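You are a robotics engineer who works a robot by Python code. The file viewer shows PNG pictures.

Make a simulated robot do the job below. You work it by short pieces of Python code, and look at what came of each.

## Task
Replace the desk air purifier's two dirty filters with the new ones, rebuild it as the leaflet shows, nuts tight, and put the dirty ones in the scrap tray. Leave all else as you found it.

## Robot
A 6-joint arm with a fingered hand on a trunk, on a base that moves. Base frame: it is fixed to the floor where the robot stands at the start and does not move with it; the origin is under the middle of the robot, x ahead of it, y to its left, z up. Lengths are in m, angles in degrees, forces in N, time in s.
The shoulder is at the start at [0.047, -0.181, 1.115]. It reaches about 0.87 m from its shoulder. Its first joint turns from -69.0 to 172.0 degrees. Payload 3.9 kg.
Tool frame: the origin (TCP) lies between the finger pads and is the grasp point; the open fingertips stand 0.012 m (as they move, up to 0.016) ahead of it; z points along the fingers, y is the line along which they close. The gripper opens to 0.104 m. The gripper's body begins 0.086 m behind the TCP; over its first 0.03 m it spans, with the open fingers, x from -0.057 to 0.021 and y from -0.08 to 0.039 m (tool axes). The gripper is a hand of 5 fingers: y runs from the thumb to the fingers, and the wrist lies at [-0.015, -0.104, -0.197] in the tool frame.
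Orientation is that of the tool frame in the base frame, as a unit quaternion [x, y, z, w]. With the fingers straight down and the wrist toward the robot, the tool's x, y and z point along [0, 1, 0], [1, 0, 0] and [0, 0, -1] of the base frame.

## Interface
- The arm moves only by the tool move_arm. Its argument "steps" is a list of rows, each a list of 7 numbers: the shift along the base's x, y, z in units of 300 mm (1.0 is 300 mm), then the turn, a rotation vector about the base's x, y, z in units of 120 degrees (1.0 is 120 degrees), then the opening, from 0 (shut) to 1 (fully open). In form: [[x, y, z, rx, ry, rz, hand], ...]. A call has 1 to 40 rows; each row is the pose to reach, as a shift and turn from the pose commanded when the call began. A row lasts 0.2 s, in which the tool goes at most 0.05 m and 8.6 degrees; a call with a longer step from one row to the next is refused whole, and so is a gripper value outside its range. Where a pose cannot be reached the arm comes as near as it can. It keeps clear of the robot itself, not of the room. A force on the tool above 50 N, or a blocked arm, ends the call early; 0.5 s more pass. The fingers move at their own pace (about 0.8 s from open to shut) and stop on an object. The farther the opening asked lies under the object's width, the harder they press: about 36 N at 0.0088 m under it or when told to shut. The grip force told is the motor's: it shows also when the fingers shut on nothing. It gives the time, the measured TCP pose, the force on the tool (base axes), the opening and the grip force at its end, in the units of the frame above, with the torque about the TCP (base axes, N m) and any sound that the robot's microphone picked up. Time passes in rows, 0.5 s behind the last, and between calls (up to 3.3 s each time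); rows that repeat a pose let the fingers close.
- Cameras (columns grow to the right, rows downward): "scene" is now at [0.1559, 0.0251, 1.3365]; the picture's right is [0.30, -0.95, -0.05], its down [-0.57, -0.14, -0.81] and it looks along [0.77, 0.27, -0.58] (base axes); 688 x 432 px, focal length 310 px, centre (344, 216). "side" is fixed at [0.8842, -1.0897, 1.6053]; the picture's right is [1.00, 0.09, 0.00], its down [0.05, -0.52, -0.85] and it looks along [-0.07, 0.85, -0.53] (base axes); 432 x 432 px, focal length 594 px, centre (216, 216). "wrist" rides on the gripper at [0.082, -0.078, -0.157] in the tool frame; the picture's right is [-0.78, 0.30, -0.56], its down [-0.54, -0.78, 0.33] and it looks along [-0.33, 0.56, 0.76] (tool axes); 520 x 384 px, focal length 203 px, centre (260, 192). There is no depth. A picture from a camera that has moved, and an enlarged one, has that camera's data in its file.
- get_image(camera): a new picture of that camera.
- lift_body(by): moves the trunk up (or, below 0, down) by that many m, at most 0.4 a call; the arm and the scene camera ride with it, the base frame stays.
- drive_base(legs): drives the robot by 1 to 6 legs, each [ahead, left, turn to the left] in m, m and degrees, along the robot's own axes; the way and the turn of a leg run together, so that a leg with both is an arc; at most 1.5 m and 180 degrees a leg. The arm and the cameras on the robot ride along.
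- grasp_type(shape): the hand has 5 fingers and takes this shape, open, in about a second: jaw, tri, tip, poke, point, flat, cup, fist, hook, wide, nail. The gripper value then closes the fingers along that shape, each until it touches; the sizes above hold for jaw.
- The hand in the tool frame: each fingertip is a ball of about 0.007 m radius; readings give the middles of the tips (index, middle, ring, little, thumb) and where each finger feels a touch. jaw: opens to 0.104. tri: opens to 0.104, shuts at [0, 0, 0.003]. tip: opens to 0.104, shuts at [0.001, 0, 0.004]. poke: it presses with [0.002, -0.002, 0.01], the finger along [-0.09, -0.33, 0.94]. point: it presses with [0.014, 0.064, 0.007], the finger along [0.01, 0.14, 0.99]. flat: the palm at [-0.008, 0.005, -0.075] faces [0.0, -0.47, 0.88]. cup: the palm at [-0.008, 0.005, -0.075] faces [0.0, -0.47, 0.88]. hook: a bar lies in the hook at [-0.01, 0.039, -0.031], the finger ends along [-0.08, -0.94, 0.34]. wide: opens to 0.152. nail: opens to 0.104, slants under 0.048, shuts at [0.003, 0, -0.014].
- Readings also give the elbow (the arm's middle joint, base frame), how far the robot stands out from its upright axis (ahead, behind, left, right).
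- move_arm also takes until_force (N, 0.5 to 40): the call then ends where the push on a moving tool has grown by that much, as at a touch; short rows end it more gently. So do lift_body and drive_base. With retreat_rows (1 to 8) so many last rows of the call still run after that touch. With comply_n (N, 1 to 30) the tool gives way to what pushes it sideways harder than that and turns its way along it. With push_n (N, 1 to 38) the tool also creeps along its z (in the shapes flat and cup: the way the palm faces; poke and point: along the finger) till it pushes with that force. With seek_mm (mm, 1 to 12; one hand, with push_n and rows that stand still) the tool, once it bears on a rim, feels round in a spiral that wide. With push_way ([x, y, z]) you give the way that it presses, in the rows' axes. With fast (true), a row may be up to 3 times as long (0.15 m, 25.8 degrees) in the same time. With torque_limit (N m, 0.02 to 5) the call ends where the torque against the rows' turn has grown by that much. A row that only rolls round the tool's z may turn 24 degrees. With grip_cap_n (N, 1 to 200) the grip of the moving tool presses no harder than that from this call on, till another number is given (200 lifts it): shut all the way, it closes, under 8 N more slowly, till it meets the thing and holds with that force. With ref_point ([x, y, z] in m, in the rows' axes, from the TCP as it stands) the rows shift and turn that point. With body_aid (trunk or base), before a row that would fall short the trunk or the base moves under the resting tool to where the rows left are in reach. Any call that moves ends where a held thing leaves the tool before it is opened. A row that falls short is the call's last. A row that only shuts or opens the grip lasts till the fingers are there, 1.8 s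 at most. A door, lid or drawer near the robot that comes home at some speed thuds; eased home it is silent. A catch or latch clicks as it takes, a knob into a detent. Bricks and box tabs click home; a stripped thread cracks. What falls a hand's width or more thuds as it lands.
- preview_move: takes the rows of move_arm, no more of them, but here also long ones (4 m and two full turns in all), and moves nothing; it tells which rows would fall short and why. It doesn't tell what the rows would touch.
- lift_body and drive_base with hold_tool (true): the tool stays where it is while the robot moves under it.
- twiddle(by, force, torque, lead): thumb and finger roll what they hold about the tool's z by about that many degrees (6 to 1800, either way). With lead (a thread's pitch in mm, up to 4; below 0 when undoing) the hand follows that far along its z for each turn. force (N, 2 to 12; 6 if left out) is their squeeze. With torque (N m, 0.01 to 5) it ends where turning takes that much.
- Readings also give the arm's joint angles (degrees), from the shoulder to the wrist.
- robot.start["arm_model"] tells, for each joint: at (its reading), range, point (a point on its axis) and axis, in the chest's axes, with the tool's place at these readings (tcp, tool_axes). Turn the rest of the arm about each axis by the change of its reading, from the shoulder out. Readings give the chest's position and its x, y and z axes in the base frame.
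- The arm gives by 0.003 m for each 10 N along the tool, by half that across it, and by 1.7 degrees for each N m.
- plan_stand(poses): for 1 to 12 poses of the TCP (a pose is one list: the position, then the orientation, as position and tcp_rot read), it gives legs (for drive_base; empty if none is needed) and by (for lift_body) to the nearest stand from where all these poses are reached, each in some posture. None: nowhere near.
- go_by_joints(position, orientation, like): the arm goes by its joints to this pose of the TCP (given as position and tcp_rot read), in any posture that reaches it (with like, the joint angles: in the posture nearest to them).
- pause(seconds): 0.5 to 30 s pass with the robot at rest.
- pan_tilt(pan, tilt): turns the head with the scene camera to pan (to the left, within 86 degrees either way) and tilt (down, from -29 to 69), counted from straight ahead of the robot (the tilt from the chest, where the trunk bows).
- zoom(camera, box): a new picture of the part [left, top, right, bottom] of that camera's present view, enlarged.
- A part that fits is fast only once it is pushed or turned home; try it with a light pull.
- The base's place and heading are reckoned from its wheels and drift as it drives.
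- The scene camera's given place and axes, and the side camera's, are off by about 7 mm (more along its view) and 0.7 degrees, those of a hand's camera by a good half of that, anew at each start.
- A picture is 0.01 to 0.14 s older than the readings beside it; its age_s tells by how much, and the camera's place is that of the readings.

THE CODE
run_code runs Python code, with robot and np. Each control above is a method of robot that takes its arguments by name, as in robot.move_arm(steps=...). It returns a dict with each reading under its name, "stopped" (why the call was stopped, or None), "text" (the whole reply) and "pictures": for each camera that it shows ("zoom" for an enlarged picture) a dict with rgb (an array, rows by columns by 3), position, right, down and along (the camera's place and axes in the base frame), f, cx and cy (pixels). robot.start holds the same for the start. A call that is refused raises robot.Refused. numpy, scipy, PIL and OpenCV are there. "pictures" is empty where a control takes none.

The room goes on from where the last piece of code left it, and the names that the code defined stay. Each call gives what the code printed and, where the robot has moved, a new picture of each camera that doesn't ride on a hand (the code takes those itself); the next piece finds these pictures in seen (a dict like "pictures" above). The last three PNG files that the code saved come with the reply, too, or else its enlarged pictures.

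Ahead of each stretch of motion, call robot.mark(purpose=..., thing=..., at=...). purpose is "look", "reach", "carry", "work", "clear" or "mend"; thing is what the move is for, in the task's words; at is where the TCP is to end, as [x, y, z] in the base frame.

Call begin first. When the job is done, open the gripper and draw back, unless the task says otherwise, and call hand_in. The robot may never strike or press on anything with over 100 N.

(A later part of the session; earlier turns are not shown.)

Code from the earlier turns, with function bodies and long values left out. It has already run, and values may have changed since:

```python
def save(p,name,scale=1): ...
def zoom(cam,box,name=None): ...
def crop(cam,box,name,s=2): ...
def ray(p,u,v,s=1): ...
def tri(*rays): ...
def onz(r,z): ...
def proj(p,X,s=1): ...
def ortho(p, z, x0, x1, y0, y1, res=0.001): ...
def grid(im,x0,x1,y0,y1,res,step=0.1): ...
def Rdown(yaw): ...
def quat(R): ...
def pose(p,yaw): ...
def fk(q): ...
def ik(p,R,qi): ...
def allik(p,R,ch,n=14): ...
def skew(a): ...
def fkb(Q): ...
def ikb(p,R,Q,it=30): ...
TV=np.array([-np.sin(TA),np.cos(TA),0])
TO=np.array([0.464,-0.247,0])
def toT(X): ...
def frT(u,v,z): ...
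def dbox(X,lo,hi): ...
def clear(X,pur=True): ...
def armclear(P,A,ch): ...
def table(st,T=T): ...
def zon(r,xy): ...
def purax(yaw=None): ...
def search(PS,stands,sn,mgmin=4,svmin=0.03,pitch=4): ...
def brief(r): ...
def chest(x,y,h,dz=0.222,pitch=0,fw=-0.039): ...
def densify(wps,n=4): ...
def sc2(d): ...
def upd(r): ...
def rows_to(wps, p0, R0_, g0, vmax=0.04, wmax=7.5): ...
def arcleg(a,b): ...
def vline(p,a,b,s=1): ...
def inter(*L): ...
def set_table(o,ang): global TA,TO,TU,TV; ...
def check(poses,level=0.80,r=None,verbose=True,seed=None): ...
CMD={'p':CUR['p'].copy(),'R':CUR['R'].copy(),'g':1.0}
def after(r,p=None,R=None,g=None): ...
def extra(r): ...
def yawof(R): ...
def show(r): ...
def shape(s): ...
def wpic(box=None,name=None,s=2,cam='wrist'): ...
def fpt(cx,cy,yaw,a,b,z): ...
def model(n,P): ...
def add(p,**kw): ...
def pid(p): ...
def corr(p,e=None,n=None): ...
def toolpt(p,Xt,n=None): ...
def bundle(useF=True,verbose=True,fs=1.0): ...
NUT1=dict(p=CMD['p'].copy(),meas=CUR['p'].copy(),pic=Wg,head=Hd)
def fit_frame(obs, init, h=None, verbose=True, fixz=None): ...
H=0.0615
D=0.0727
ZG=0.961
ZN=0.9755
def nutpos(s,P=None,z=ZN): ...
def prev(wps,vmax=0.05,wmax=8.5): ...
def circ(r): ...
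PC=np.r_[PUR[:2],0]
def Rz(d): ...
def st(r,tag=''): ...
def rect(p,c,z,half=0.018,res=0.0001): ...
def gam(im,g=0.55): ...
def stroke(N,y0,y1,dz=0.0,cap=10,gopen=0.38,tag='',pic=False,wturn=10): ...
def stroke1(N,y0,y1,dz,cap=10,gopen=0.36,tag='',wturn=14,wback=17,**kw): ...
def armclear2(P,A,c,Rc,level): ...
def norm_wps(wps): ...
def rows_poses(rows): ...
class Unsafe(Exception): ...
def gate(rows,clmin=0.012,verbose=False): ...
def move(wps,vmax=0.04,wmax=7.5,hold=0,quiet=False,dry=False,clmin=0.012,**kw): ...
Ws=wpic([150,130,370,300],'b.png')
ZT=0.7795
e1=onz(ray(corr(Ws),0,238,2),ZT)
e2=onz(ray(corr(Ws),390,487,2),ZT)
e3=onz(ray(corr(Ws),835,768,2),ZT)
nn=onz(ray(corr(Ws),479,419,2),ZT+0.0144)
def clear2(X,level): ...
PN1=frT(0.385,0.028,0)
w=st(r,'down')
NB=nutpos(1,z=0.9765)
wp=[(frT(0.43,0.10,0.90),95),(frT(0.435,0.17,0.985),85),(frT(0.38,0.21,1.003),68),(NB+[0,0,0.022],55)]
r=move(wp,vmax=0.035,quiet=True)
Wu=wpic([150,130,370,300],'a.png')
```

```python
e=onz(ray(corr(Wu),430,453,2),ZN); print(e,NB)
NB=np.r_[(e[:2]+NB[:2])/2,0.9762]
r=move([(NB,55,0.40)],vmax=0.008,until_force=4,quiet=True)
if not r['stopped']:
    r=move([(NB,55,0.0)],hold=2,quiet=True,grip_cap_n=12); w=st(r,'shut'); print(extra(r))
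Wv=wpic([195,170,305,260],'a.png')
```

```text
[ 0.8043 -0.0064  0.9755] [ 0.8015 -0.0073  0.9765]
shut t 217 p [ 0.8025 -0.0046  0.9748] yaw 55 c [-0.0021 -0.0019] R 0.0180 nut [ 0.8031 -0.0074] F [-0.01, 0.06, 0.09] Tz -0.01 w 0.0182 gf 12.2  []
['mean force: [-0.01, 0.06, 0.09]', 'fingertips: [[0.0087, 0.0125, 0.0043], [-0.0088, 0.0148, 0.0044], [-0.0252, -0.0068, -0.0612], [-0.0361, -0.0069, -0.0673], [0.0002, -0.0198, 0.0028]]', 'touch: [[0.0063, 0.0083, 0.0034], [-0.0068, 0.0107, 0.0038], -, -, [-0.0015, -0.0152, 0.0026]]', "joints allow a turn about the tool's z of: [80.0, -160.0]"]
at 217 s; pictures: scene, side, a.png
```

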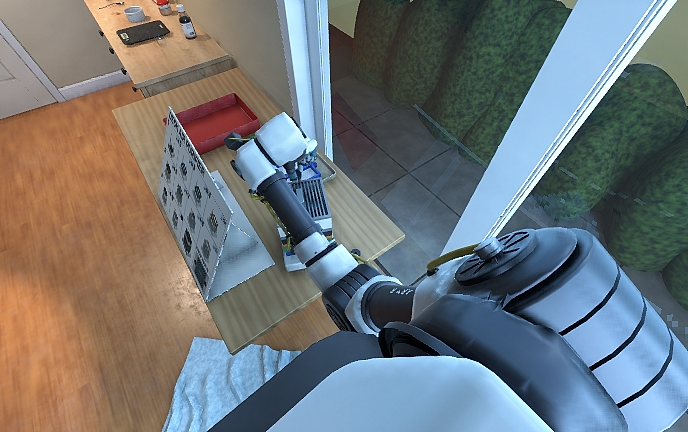

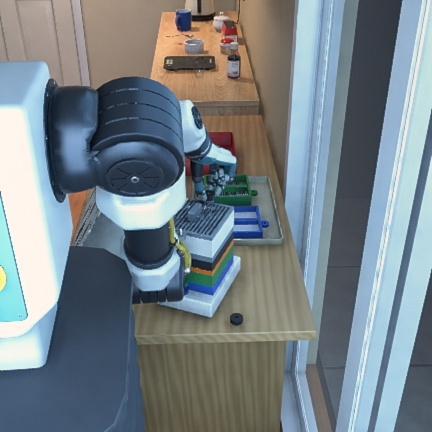

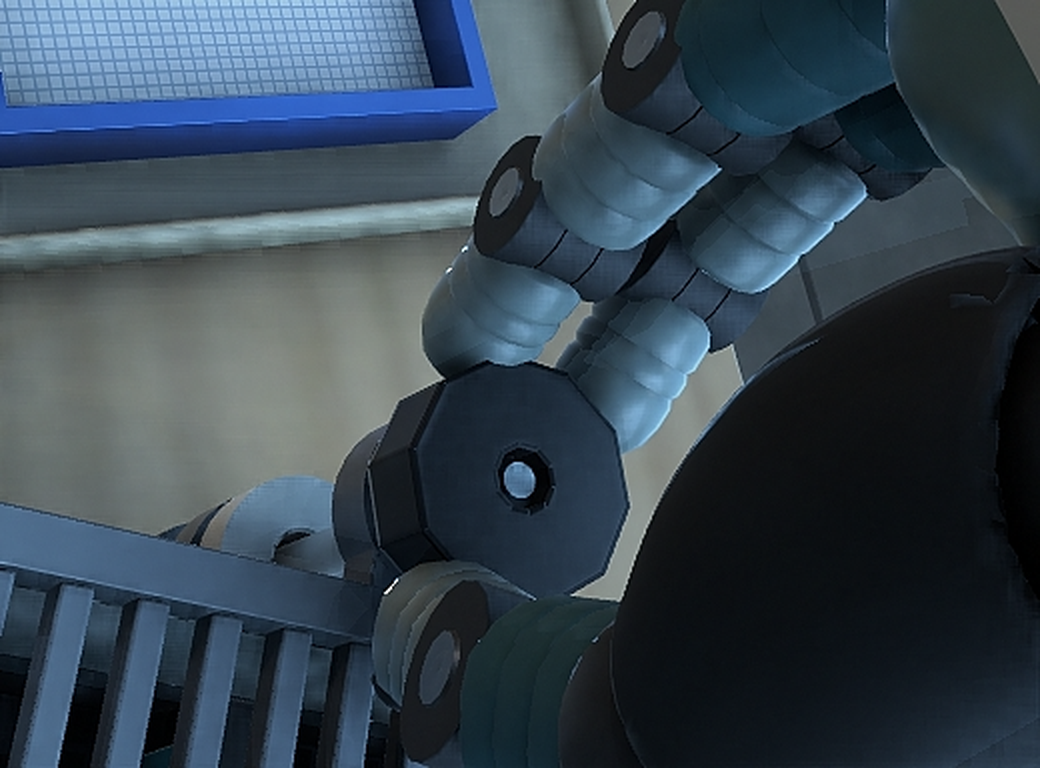

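```python
NB=np.array([0.8030,-0.0078,0.9762])
robot.mark(purpose='work',thing='far nut',at=NB.tolist())
r=move([(NB,70,0.0)],wmax=5,hold=2,quiet=True,grip_cap_n=15); st(r,'70'); a=wpic([195,170,305,260])
r=move([(NB,85,0.0)],wmax=5,hold=2,quiet=True); st(r,'85'); b=wpic([195,170,305,260])
save(np.hstack([gam(rect(p,onz(ray(corr(p),520,460,2),ZN),ZN,0.022)) for p in (Wv,a,b)]),'a.png')
```

```text
70 t 219 p [ 0.8031 -0.0053  0.9762] yaw 69 c [ 0.0002 -0.0023] R 0.0184 nut [ 0.8021 -0.0074] F [-1.4, 2.1, 0.08] Tz -0.17 w 0.0169 gf 14.3  []
85 t 220 p [ 0.7994 -0.0045  0.9753] yaw 85 c [-0.0042 -0.0006] R 0.0182 nut [ 0.8035 -0.0054] F [-4.71, 1.88, 0.15] Tz -0.02 w 0.0168 gf 14.9  []
at 220 s; pictures: scene, side, a.png
```

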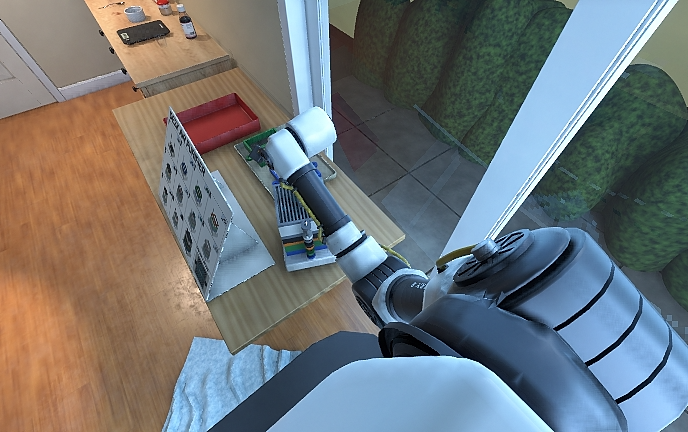

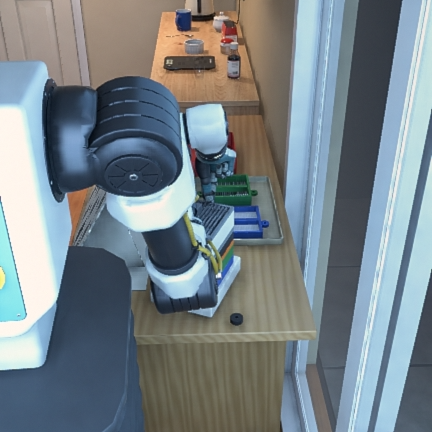

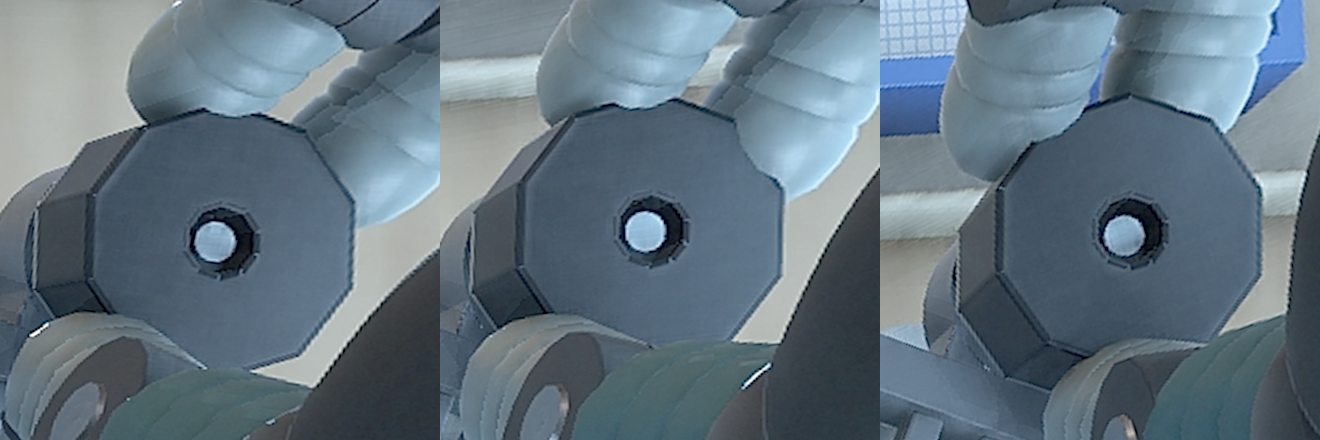

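```python
NB=np.array([0.8030,-0.0072,0.9755])
r=move([(CMD['p'],None,0.36),(NB,72,0.36)],quiet=True,grip_cap_n=28)
r=move([(NB,72,0.0)],hold=3,quiet=True); st(r,'shut'); print(extra(r)[1:3]); a=wpic([195,170,305,260])
r=move([(NB,82,0.0)],wmax=4,hold=2,quiet=True); st(r,'82'); b=wpic([195,170,305,260])
if np.linalg.norm(r['mean force'][:2])<6:
    r=move([(NB,92,0.0)],wmax=4,hold=2,quiet=True); st(r,'92')
c=wpic([195,170,305,260])
save(np.hstack([gam(rect(p,onz(ray(corr(p),520,460,2),ZN),ZN,0.022)) for p in (a,b,c)]),'a.png')
```

```text
shut t 224 p [ 0.8059 -0.0046  0.9759] yaw 72 c [ 0.0033 -0.0021] R 0.0175 nut [ 0.8021 -0.0056] F [1.26, 0.01, 0.09] Tz -0.04 w 0.0149 gf 28.1  []
['fingertips: [[0.009, 0.0144, 0.0039], [-0.0055, 0.013, 0.0041], [-0.0254, -0.0065, -0.0631], [-0.0368, -0.0073, -0.0674], [0.0, -0.0193, 0.0028]]', 'touch: [[0.0094, 0.0093, 0.004], [-0.0041, 0.0092, 0.0039], -, -, [0.0008, -0.0138, 0.0018]]']
82 t 225 p [ 0.8054 -0.0065  0.9756] yaw 82 c [ 0.0032 -0.0016] R 0.0170 nut [ 0.802  -0.0076] F [4.26, -0.08, 0.16] Tz -0.03 w 0.0147 gf 28.1  []
92 t 226 p [ 0.8061 -0.0057  0.975 ] yaw 92 c [ 0.0055 -0.0017] R 0.0176 nut [ 0.8007 -0.0075] F [4.13, 2.16, 0.3] Tz -0.01 w 0.0146 gf 27.9  []
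at 226 s; pictures: scene, side, a.png
```

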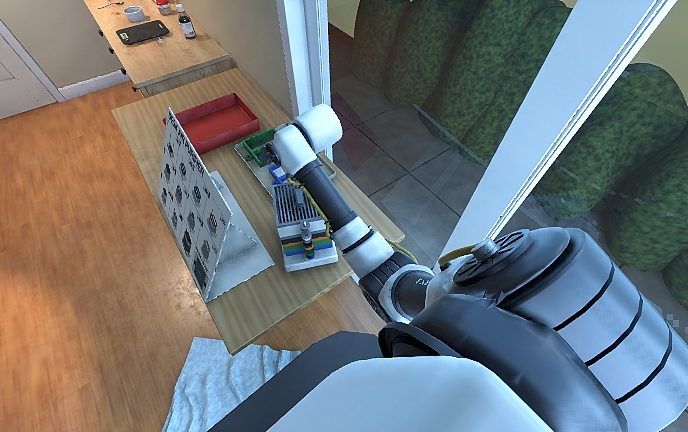

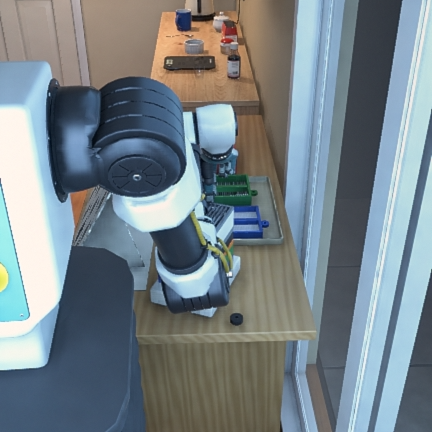

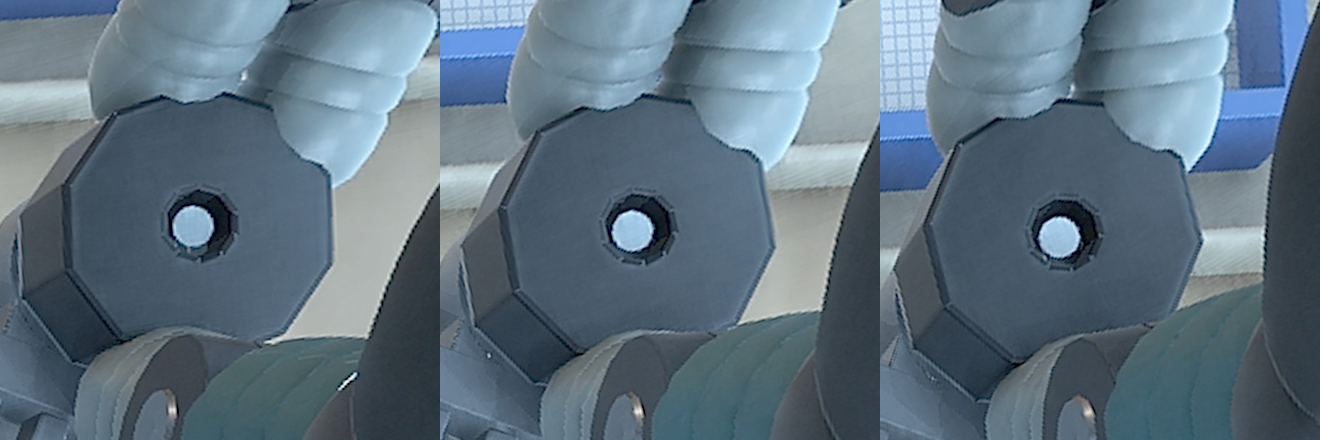

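```python
def stroke1(N,y0,y1,dz,cap=10,gopen=0.36,tag='',wturn=14,wback=17,**kw):
    W=[(CMD['p'].copy(),CMD['R'],gopen),(N,Rdown(y0),gopen)]
    rows=rows_to(W,CMD['p'],CMD['R'],CMD['g'],0.04,wback)
    rel=lambda p,R,g: rows_to([(p,R,g)],CMD['p'],CMD['R'],g,9,999)[0]
    rows+=[rel(N,Rdown(y0),0.0)]
    n=int(np.ceil(abs(y1-y0)/wturn))
    for s in np.arange(1,n+1)/n: rows.append(rel(N+[0,0,dz*s],Rdown(y0+(y1-y0)*s),0.0))
    rows+=[rows[-1]]*2
    ok,msg=gate(rows)
    if not ok: raise Unsafe(msg)
    r=robot.move_arm(steps=rows,grip_cap_n=cap,**kw); after(r,N+[0,0,dz],Rdown(y1),0.0); st(r,tag); return r
NB=np.array([0.8020,-0.0072,0.9755])
r=move([(NB,178,0.0)],wmax=9,hold=2,quiet=True,grip_cap_n=14); st(r,'178'); a=wpic([195,170,305,260])
r=stroke1(NB,55,178,0.0003,cap=11,wturn=12); b=wpic([195,170,305,260])
save(np.hstack([gam(rect(p,onz(ray(corr(p),520,460,2),ZN),ZN,0.022)) for p in (c,a,b)]),'a.png')
Ht=wpic([255,150,355,260],'b.png',cam='scene')
```

```text
178 t 229 p [ 0.8009 -0.0032  0.9757] yaw 178 c [ 0.0031 -0.0006] R 0.0180 nut [ 0.8014 -0.0063] F [-2.81, 2.41, -0.51] Tz -0.01 w 0.0173 gf 14.0  []
 t 237 p [ 0.8008 -0.0063  0.9743] yaw 178 c [0.0003 0.0001] R 0.0183 nut [ 0.8007 -0.0066] F [-1.98, -2.41, -0.32] Tz -0.05 w 0.0193 gf 10.8  []
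at 237 s; pictures: scene, side, a.png, b.png
```

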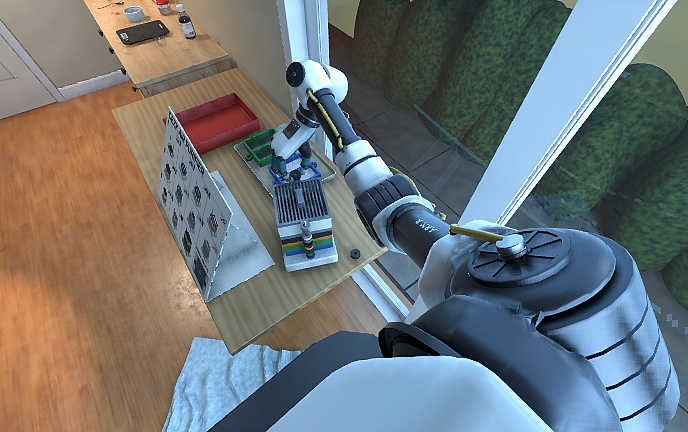

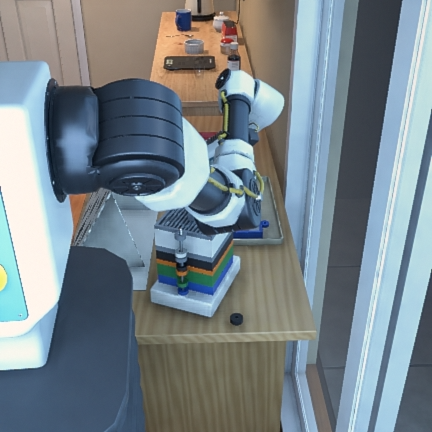

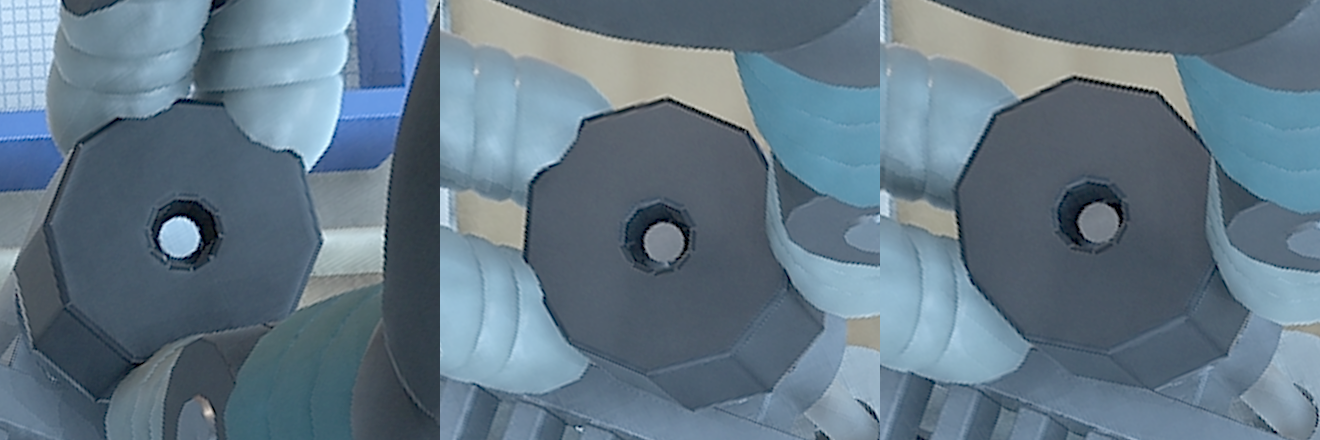

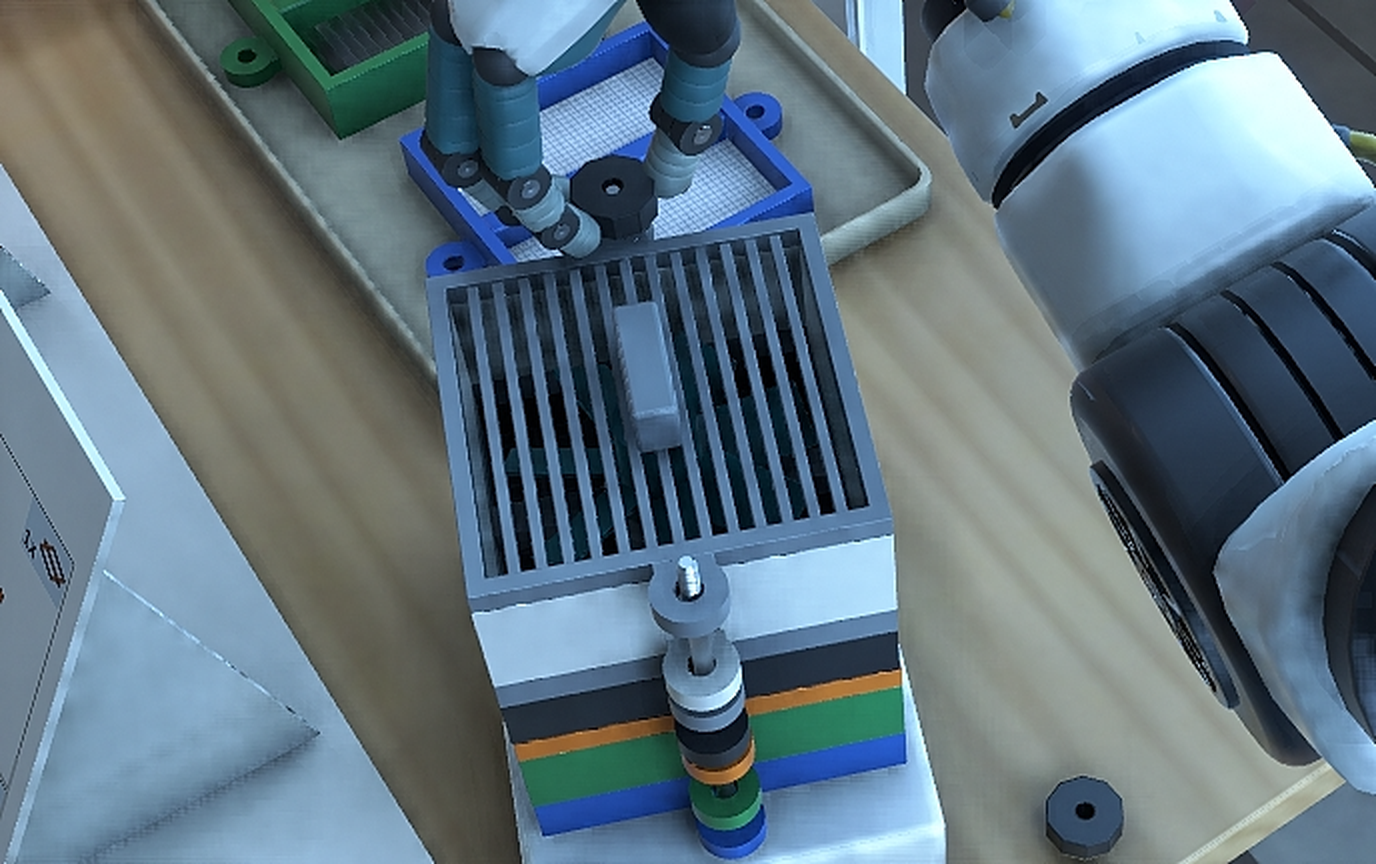

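```python
NB=np.array([0.8018,-0.0070,0.9762]); ang=220
for i in range(13):
    pull=ang+123>1230
    r=stroke1(NB,55,178,0.0036 if pull else 0.0004,cap=10,wturn=14,tag=str(ang+123)); ang+=123; NB[2]+=0.00030
    if r['stopped'] or np.linalg.norm(r['mean force'][:2])>6 or (pull and r['mean force'][2]>-1.0): break
b=wpic([195,170,305,260],'a.png'); Hu=wpic([270,150,330,195],'b.png',cam='scene')
```

```text
343 t 243 p [ 0.8004 -0.0066  0.9774] yaw 178 c [-0.0006 -0.0014] R 0.0176 nut [ 0.8018 -0.006 ] F [-2.46, -3.67, 1.32] Tz -0.05 w 0.0176 gf 9.6  []
466 t 249 p [ 0.8    -0.0063  0.9773] yaw 178 c [ 0.0009 -0.0007] R 0.0188 nut [ 0.8006 -0.0072] F [-2.25, -1.19, 0.43] Tz -0.04 w 0.0186 gf 9.8  []
589 t 255 p [ 0.802  -0.0073  0.9763] yaw 178 c [0.0004 0.0001] R 0.0183 nut [ 0.8019 -0.0077] F [-2.0, -3.58, 0.13] Tz -0.04 w 0.0215 gf 9.7  []
712 t 261 p [ 0.8007 -0.0056  0.9779] yaw 178 c [ 0.002  -0.0004] R 0.0180 nut [ 0.801  -0.0076] F [-2.33, -0.99, 0.07] Tz -0.05 w 0.0207 gf 10.2  []
835 t 267 p [ 0.8019 -0.006   0.9785] yaw 178 c [0.0003 0.0005] R 0.0179 nut [ 0.8014 -0.0063] F [-0.78, -2.43, -0.08] Tz 0.0 w 0.0184 gf 10.3  []
958 t 273 p [ 0.801  -0.007   0.9777] yaw 178 c [-0.0007 -0.0006] R 0.0184 nut [ 0.8016 -0.0063] F [-2.05, -4.33, 0.71] Tz -0.02 w 0.0181 gf 10.3  []
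1081 t 279 p [ 0.7996 -0.0058  0.9768] yaw 178 c [ 0.002  -0.0022] R 0.0186 nut [ 0.8017 -0.0079] F [-2.51, -1.44, 0.08] Tz -0.06 w 0.0199 gf 9.6  []
1204 t 286 p [ 0.8013 -0.0046  0.9784] yaw 178 c [ 0.0004 -0.0012] R 0.0184 nut [ 0.8025 -0.005 ] F [-2.41, -3.9, 0.48] Tz -0.04 w 0.0197 gf 9.8  []
1327 t 292 p [ 0.8002 -0.0064  0.979 ] yaw 178 c [-0.0013 -0.0022] R 0.0186 nut [ 0.8025 -0.0052] F [-3.73, -2.1, -4.31] Tz -0.03 w 0.0178 gf 9.9  []
1450 t 300 p [ 0.7997 -0.0056  0.9819] yaw 178 c [ 0.0013 -0.0014] R 0.0190 nut [ 0.801  -0.0069] F [-1.82, -1.21, -0.22] Tz 0.03 w 0.0172 gf 9.7  []
at 299 s; pictures: scene, side, a.png, b.png
```

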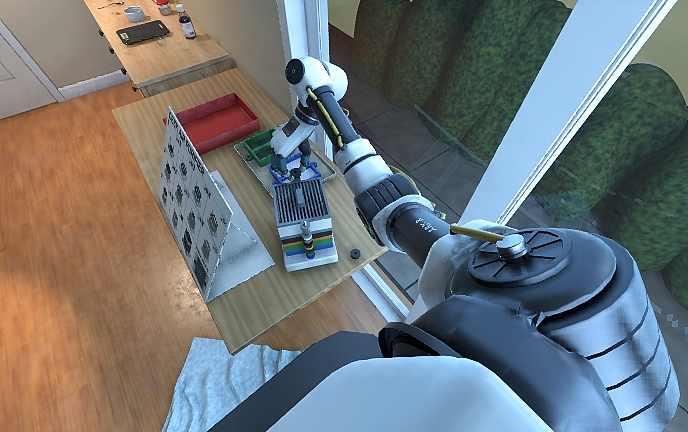

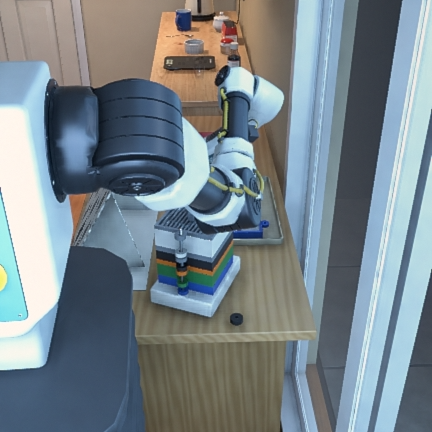

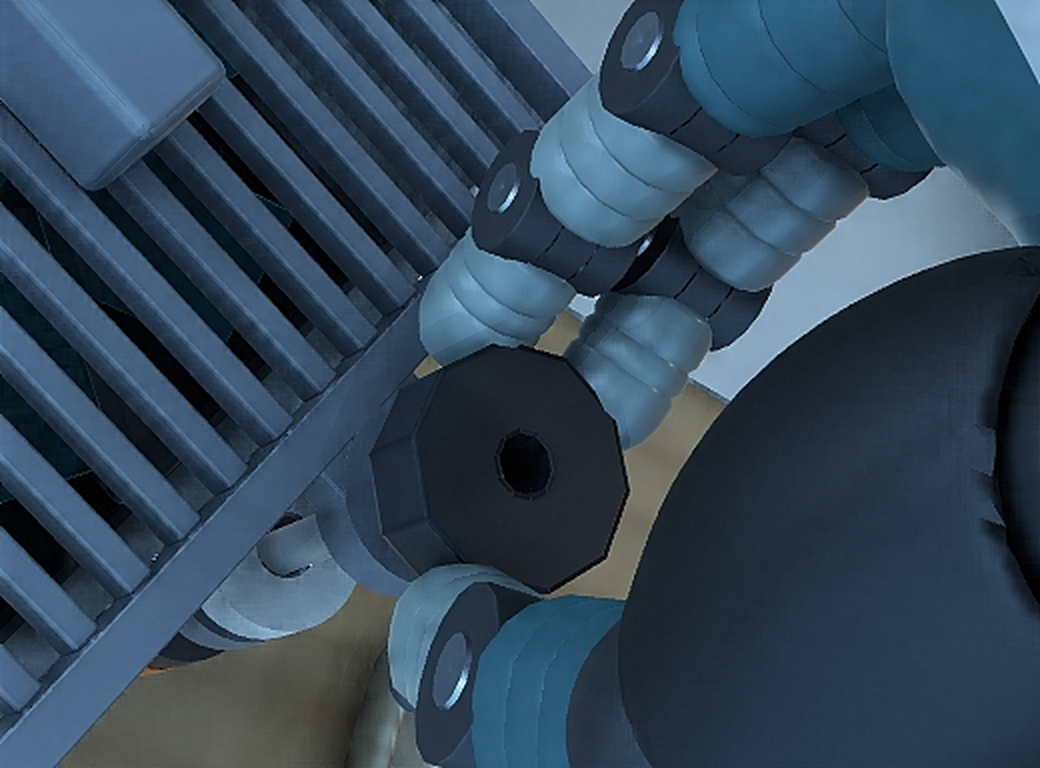

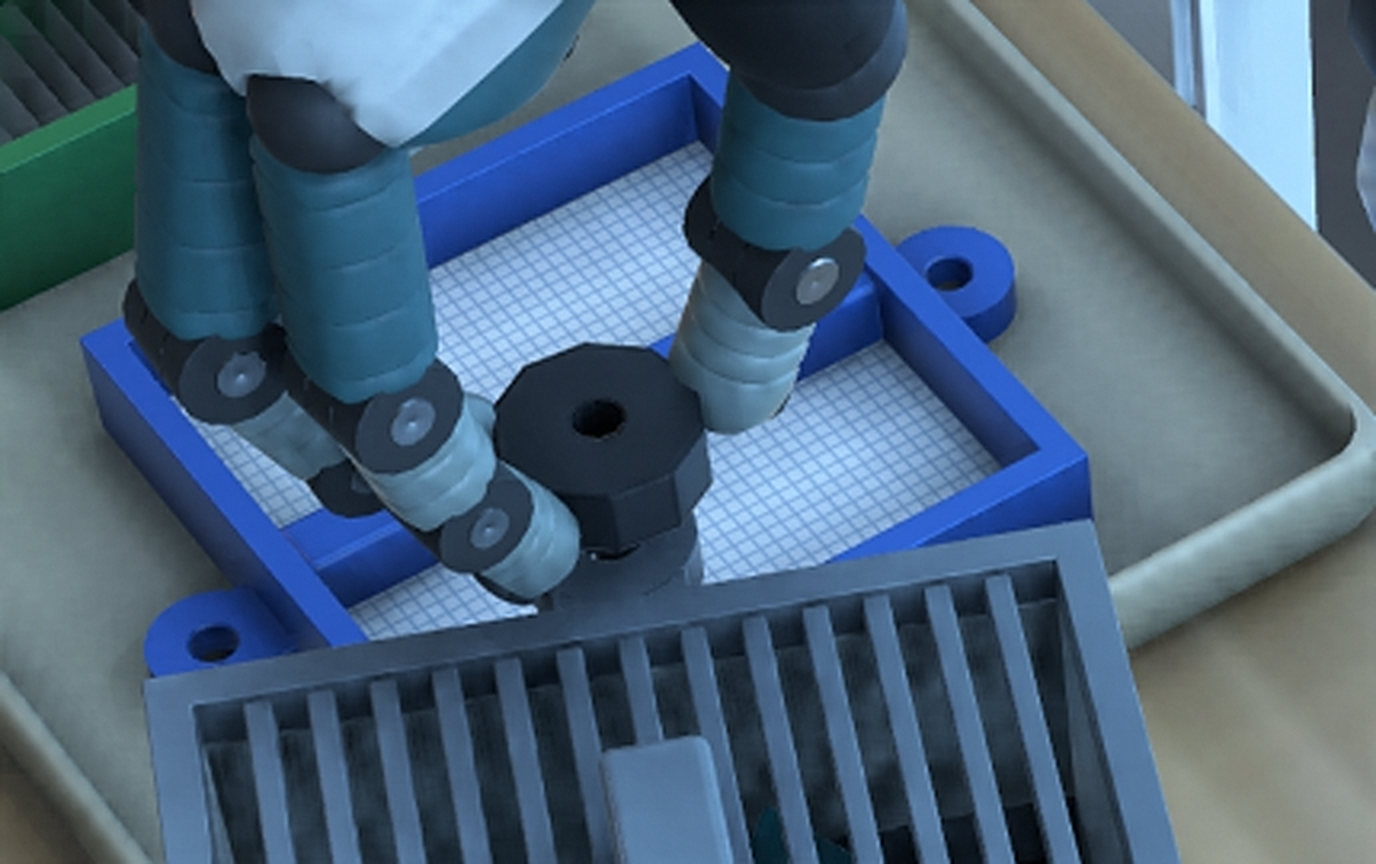

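```python
NUT2=dict(free_cmd=CMD['p'].copy(),free_pic=b)
PN2=frT(0.417,0.029,0)
robot.mark(purpose='carry',thing='far nut',at=(PN2+[0,0,0.793]).tolist())
r=move([(CMD['p']+[0,0,0.018],178)],vmax=0.006,quiet=True); st(r,'lift')
assert r['gripper_width']>0.014 and not r['stopped']
wp=[(frT(0.385,0.21,1.002),135),(frT(0.435,0.175,0.98),100),(frT(0.44,0.11,0.90),95),(frT(0.42,0.04,0.835),94),(PN2+[0,0,0.803],94)]
r=move(wp,vmax=0.03,wmax=8.4,quiet=True); st(r,'above')
assert not r['stopped']
r=move([(PN2+[0,0,0.788],94)],vmax=0.002,until_force=2.5,quiet=True); w=st(r,'down')
NUT2['park']=w.copy(); NUT2['park_cmd']=CMD['p'].copy()
Ww=wpic([150,130,370,300],'a.png')
```

```text
lift t 300 p [ 0.8018 -0.0051  1.0002] yaw 178 c [-0.0006 -0.0023] R 0.0182 nut [ 0.8041 -0.0046] F [-0.7, 0.0, -0.1] Tz 0.05 w 0.0177 gf 7.2  []
above t 306 p [ 0.8975 -0.1862  0.803 ] yaw 94 c [-0.0017 -0.002 ] R 0.0185 nut [ 0.8994 -0.1881] F [-0.7, 0.3, 0.1] Tz 0.05 w 0.0164 gf 6.9  []
STOPPED stopped in row 7: the force on the tool changed by as much as was asked; the commanded pose now lies on the row's line, as far along as the tool got
down t 308 p [ 0.8966 -0.1864  0.7942] yaw 94 c [-0.0004 -0.0016] R 0.0174 nut [ 0.8971 -0.1879] F [0.2, 0.8, 0.7] Tz 0.01 w 0.0162 gf 8.7 stopped in row 7: the force on the tool changed by as much as was asked; the commanded pose now lies on the row's line, as far along as the tool got []
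at 308 s; pictures: scene, side, a.png
```

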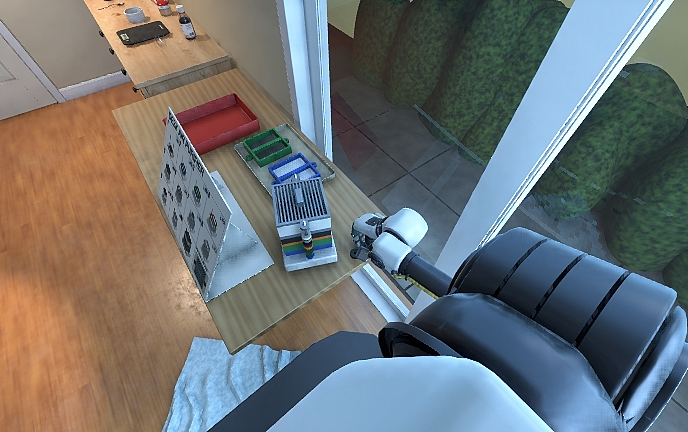

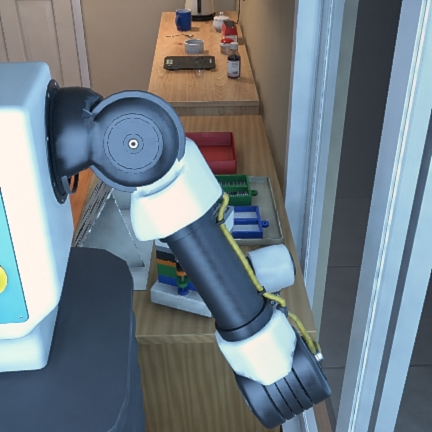

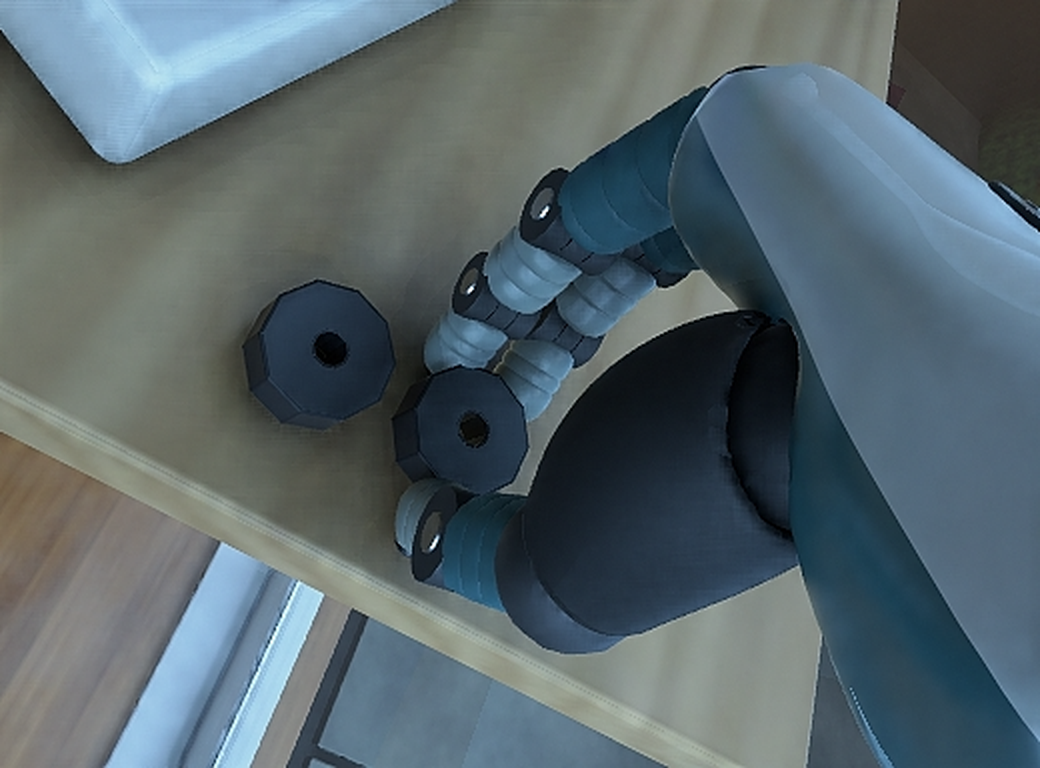

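```python
Hv=wpic([255,165,355,275],'a.png',cam='scene'); Hw=wpic([262,170,342,240],'b.png',cam='scene')
print('back edge',toT(onz(ray(corr(Ww),898,0,2),ZT)),toT(onz(ray(corr(Ww),808,768,2),ZT)),'near edge',toT(onz(ray(corr(Ww),0,381,2),ZT)),toT(onz(ray(corr(Ww),740,768,2),ZT)))
print('nuts',toT(onz(ray(corr(Ww),331,348,2),ZT+0.0144)),toT(onz(ray(corr(Ww),473,429,2),ZT+0.0144)))
print('tray near rim',toT(onz(ray(corr(Wu),70,350,2),ZT)),toT(onz(ray(corr(Wu),445,312,2),ZT)))
```

```text
back edge [0.5387 0.3118 0.7795] [0.5392 0.0045 0.7795] near edge [ 0.3388 -0.0023  0.7795] [ 0.517  -0.0029  0.7795]
nuts [0.3828 0.0272 0.7939] [0.4163 0.0282 0.7939]
tray near rim [0.306  0.3002 0.7795] [0.479  0.2985 0.7795]
at 308 s; pictures: a.png, b.png
```

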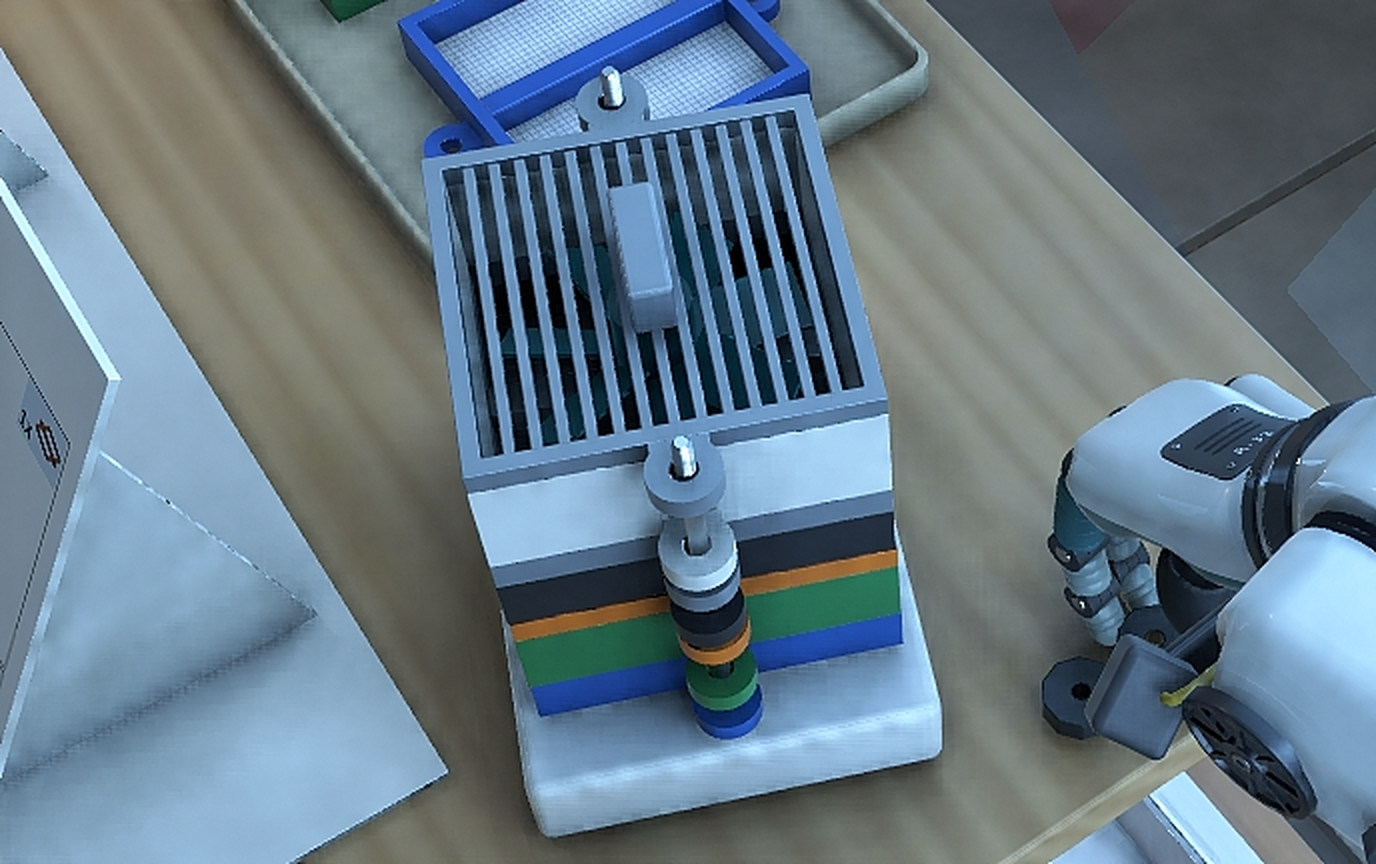

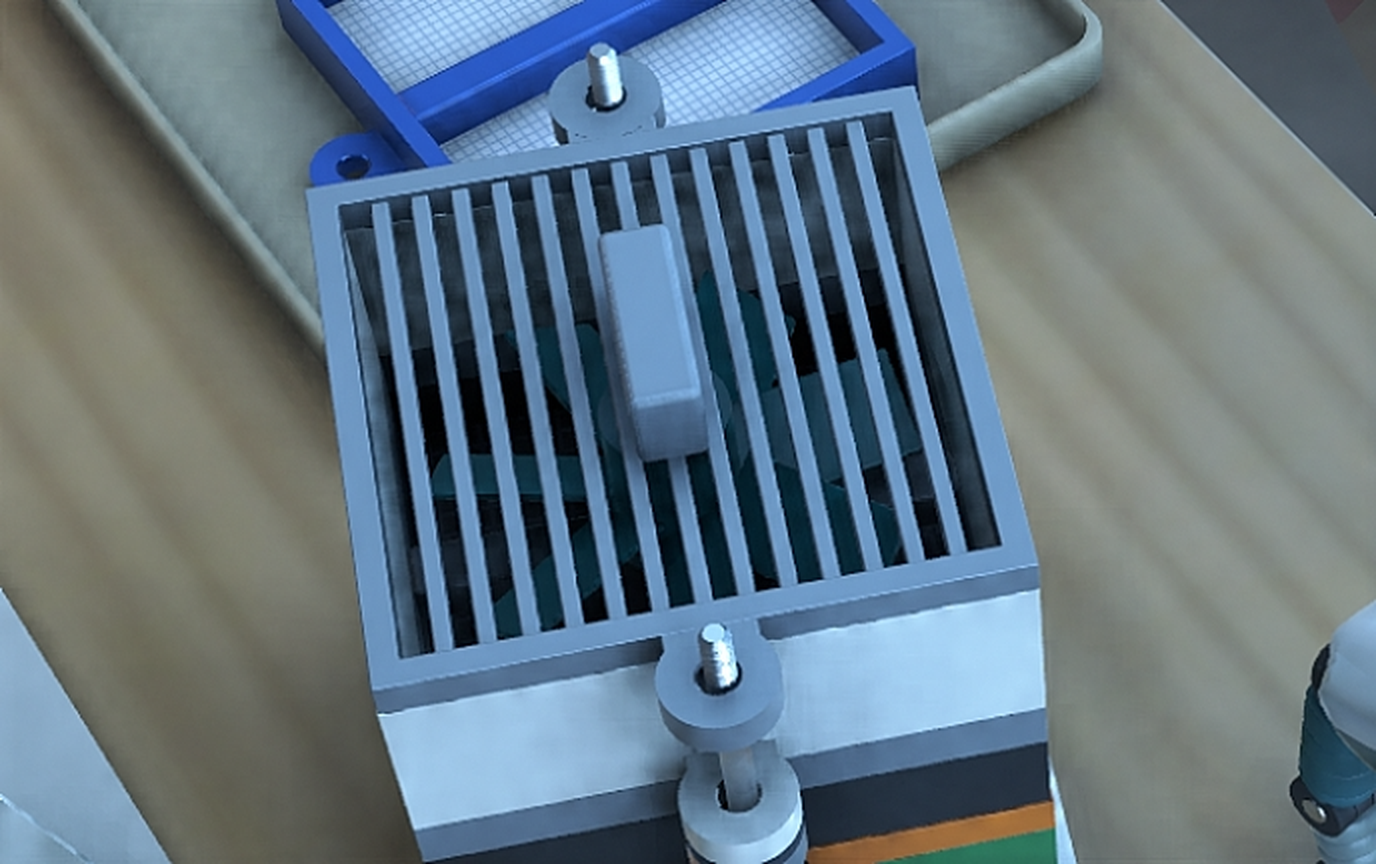

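```python
ZR=0.9745
rn=onz(ray(corr(Hw),713,634,2),ZR); rf=onz(ray(corr(Hw),600,50,2),ZR); print('rods',rn,rf,np.linalg.norm(rn-rf),np.degrees(np.arctan2(*(rf-rn)[[1,0]]))-90)
x=fit_frame([(Hw,(-H,-H,0),(372,690)),(Hw,(H,-H,0),(1038,564)),(Hw,(-H,H,0),(305,188)),(Hw,(H,H,0),(915,86))],[0.777,-0.076,-20,ZG])
x=fit_frame([(Hw,(-H,-H,0),(372,690)),(Hw,(H,-H,0),(1038,564)),(Hw,(-H,H,0),(305,188)),(Hw,(H,H,0),(915,86))],[0.777,-0.076,-20,ZG],fixz=ZG)
def loc(X,x): 
    t=np.radians(x[2]); d=np.array(X)[:2]-x[:2]; return np.array([d[0]*np.cos(t)+d[1]*np.sin(t),-d[0]*np.sin(t)+d[1]*np.cos(t)])
for z in (0.974,0.977,0.98):
    print(z,[loc(onz(ray(corr(Hw),*uv,2),z),x) for uv in [(601,232),(666,224),(701,396),(636,407)]])
print('foot',[loc(onz(ray(corr(Hw),*uv,2),ZG),x) for uv in [(643,461),(706,451)]])
print('inner',[loc(onz(ray(corr(Hw),*uv,2),ZG),x) for uv in [(399,658),(1001,544),(338,205),(892,111)]])
print('ear holes',[loc(onz(ray(corr(Hw),*uv,2),ZG),x) for uv in [(696,680),(742,674),(585,99),(627,95)]])
g1=fpt(x[0],x[1],x[2],H,-H,0)
print([ (n,round(zon(ray(corr(p),u,v,2),g1),4)) for n,(p,u,v) in {'top':(Hv,887,400),'grille bot':(Hv,888,414),'shroud bot':(Hv,892,491),'mount bot':(Hv,893,512),'black bot':(Hv,896,549),'orange bot':(Hv,898,566),'green bot':(Hv,901,613),'blue bot':(Hv,903,643)}.items()])
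```

```text
rods [ 0.7525 -0.1441  0.9745] [ 0.8016 -0.0069  0.9745] 0.14579300394867922 -19.70033360580554
[  0.7764  -0.0762 -19.5918   0.9622] res [-0.5 -0.4  0.5  0.5  0.6  0.4 -0.7 -0.5]
[  0.7767  -0.0753 -19.592    0.961 ] res [ 0.2 -1.  -0.3  0.2  1.3  0.9 -1.2  0.2]
0.974 [array([-0.006 ,  0.0257]), array([0.0066, 0.0248]), array([ 0.0066, -0.0186]), array([-0.0056, -0.0184])]
0.977 [array([-0.006,  0.023]), array([0.0065, 0.0222]), array([ 0.0065, -0.021 ]), array([-0.0056, -0.0208])]
0.98 [array([-0.006 ,  0.0204]), array([0.0064, 0.0196]), array([ 0.0064, -0.0234]), array([-0.0056, -0.0232])]
foot [array([-0.0062, -0.0211]), array([ 0.0058, -0.0215])]
inner [array([-0.056 , -0.0558]), array([ 0.0558, -0.0554]), array([-0.0558,  0.0558]), array([0.0559, 0.0558])]
ear holes [array([-0.0042, -0.0728]), array([ 0.0042, -0.0734]), array([-0.0041,  0.073 ]), array([0.0043, 0.0722])]
[('top', np.float64(0.9602)), ('grille bot', np.float64(0.9531)), ('shroud bot', np.float64(0.9121)), ('mount bot', np.float64(0.9002)), ('black bot', np.float64(0.8786)), ('orange bot', np.float64(0.8682)), ('green bot', np.float64(0.8386)), ('blue bot', np.float64(0.8187))]
at 308 s; pictures: none, as the robot has not moved
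```

```python
PUR=np.array([0.7771,-0.0756,-19.65]); PC=np.r_[PUR[:2],0]; PYAW=PUR[2]; YP=PYAW+180; YT=93.6
ZL=dict(grille=(0.953,0.961),shroud=(0.912,0.953),mount=(0.900,0.912),black=(0.878,0.900),orange=(0.868,0.878),green=(0.838,0.868),blue=(0.817,0.838))
OUT=np.array([[a,b] for a in np.linspace(-H,H,7) for b in (-H,H)]+[[a,b] for b in np.linspace(-H,H,7) for a in (-H,H)]+[[s*0.084,0] for s in(-1,1)]+[[s*0.075,t*0.011] for s in(-1,1) for t in (-1,1)])
def frameclear(wps,below,level,skip=0):
    # least distance of a held frame's bottom outline from the stack and the rods along a path
    rows=rows_to(norm_wps(wps),CMD['p'],CMD['R'],0,0.01,4); pu,pv=purax(); m=[]
    for p,R in rows_poses(rows)[skip:]:
        X=p+np.c_[OUT,np.full(len(OUT),below)]@R.T
        Xp=np.stack([(X-PC)@pu,(X-PC)@pv,X[:,2]],-1)
        d=np.minimum(dbox(Xp,[-.062,-.062,0.77],[.062,.062,level]),dbox(Xp,[-.070,-.088,0.77],[.070,.088,0.817]))
        for s in (-1,1):
            d=np.minimum(d,dbox(Xp,[-.011,s*.073-.011,0.77],[.011,s*.073+.011,level]))
            rod=(fpt(PUR[0],PUR[1],PUR[2],0,s*D,0.9755)-p)@R
            d=np.minimum(d,dbox(rod,[-H-.003,-H-.003,-1],[H+.003,H+.003,below]) if rod[2]>below else dbox(rod[:2],[-H-.003,-H-.003],[H+.003,H+.003]))
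            d=np.minimum(d,dbox(Xp,[-.003,s*.073-.003,0.77],[.003,s*.073+.003,0.9755]))
        m.append(d.min())
    return min(m)
robot.mark(purpose='clear',thing='far nut',at=(PN2+[0,0,0.825]).tolist())
r=move([(CMD['p'],None,0.36),(CMD['p']+[0,0,0.025],None,0.38)],vmax=0.03,quiet=True)
robot.mark(purpose='reach',thing='grille',at=(PC+[0,0,0.974]).tolist())
wp=[(frT(0.44,0.11,0.90),96),(frT(0.43,0.165,0.985),108),(frT(0.37,0.165,1.008),135),(PC+[0,0,1.0],YP,0.36)]
r=move(wp,vmax=0.035,wmax=8.4,quiet=True); assert not r['stopped']
Wx=wpic([130,130,400,330],'a.png')
r=move([(PC+[0,0,0.9745],YP,0.34)],vmax=0.008,until_force=4,quiet=True); show(r)
Wy=wpic([130,130,400,330],'b.png')
```

```text
t 314.7 p [ 0.7773 -0.0754  0.974 ] yaw 160.2 z-axis [-0.001  0.002 -1.   ] F [-1.3, -0.2, 0.4] T [0.02, 0.01, 0.0] w 0.0367 gf 0.1 q [18.6, 26.4, 0.0, 102.2, 59.3, -96.1, -47.4]
    fingertips: [[0.0089, 0.0253, 0.0047], [-0.0091, 0.0254, 0.0039], [-0.0254, -0.0069, -0.0549], [-0.0361, -0.0077, -0.0628], [-0.0002, -0.0253, 0.0029]]
    joints allow a turn about the tool's z of: [120.0, -30.0]
at 315 s; pictures: scene, side, a.png, b.png
```

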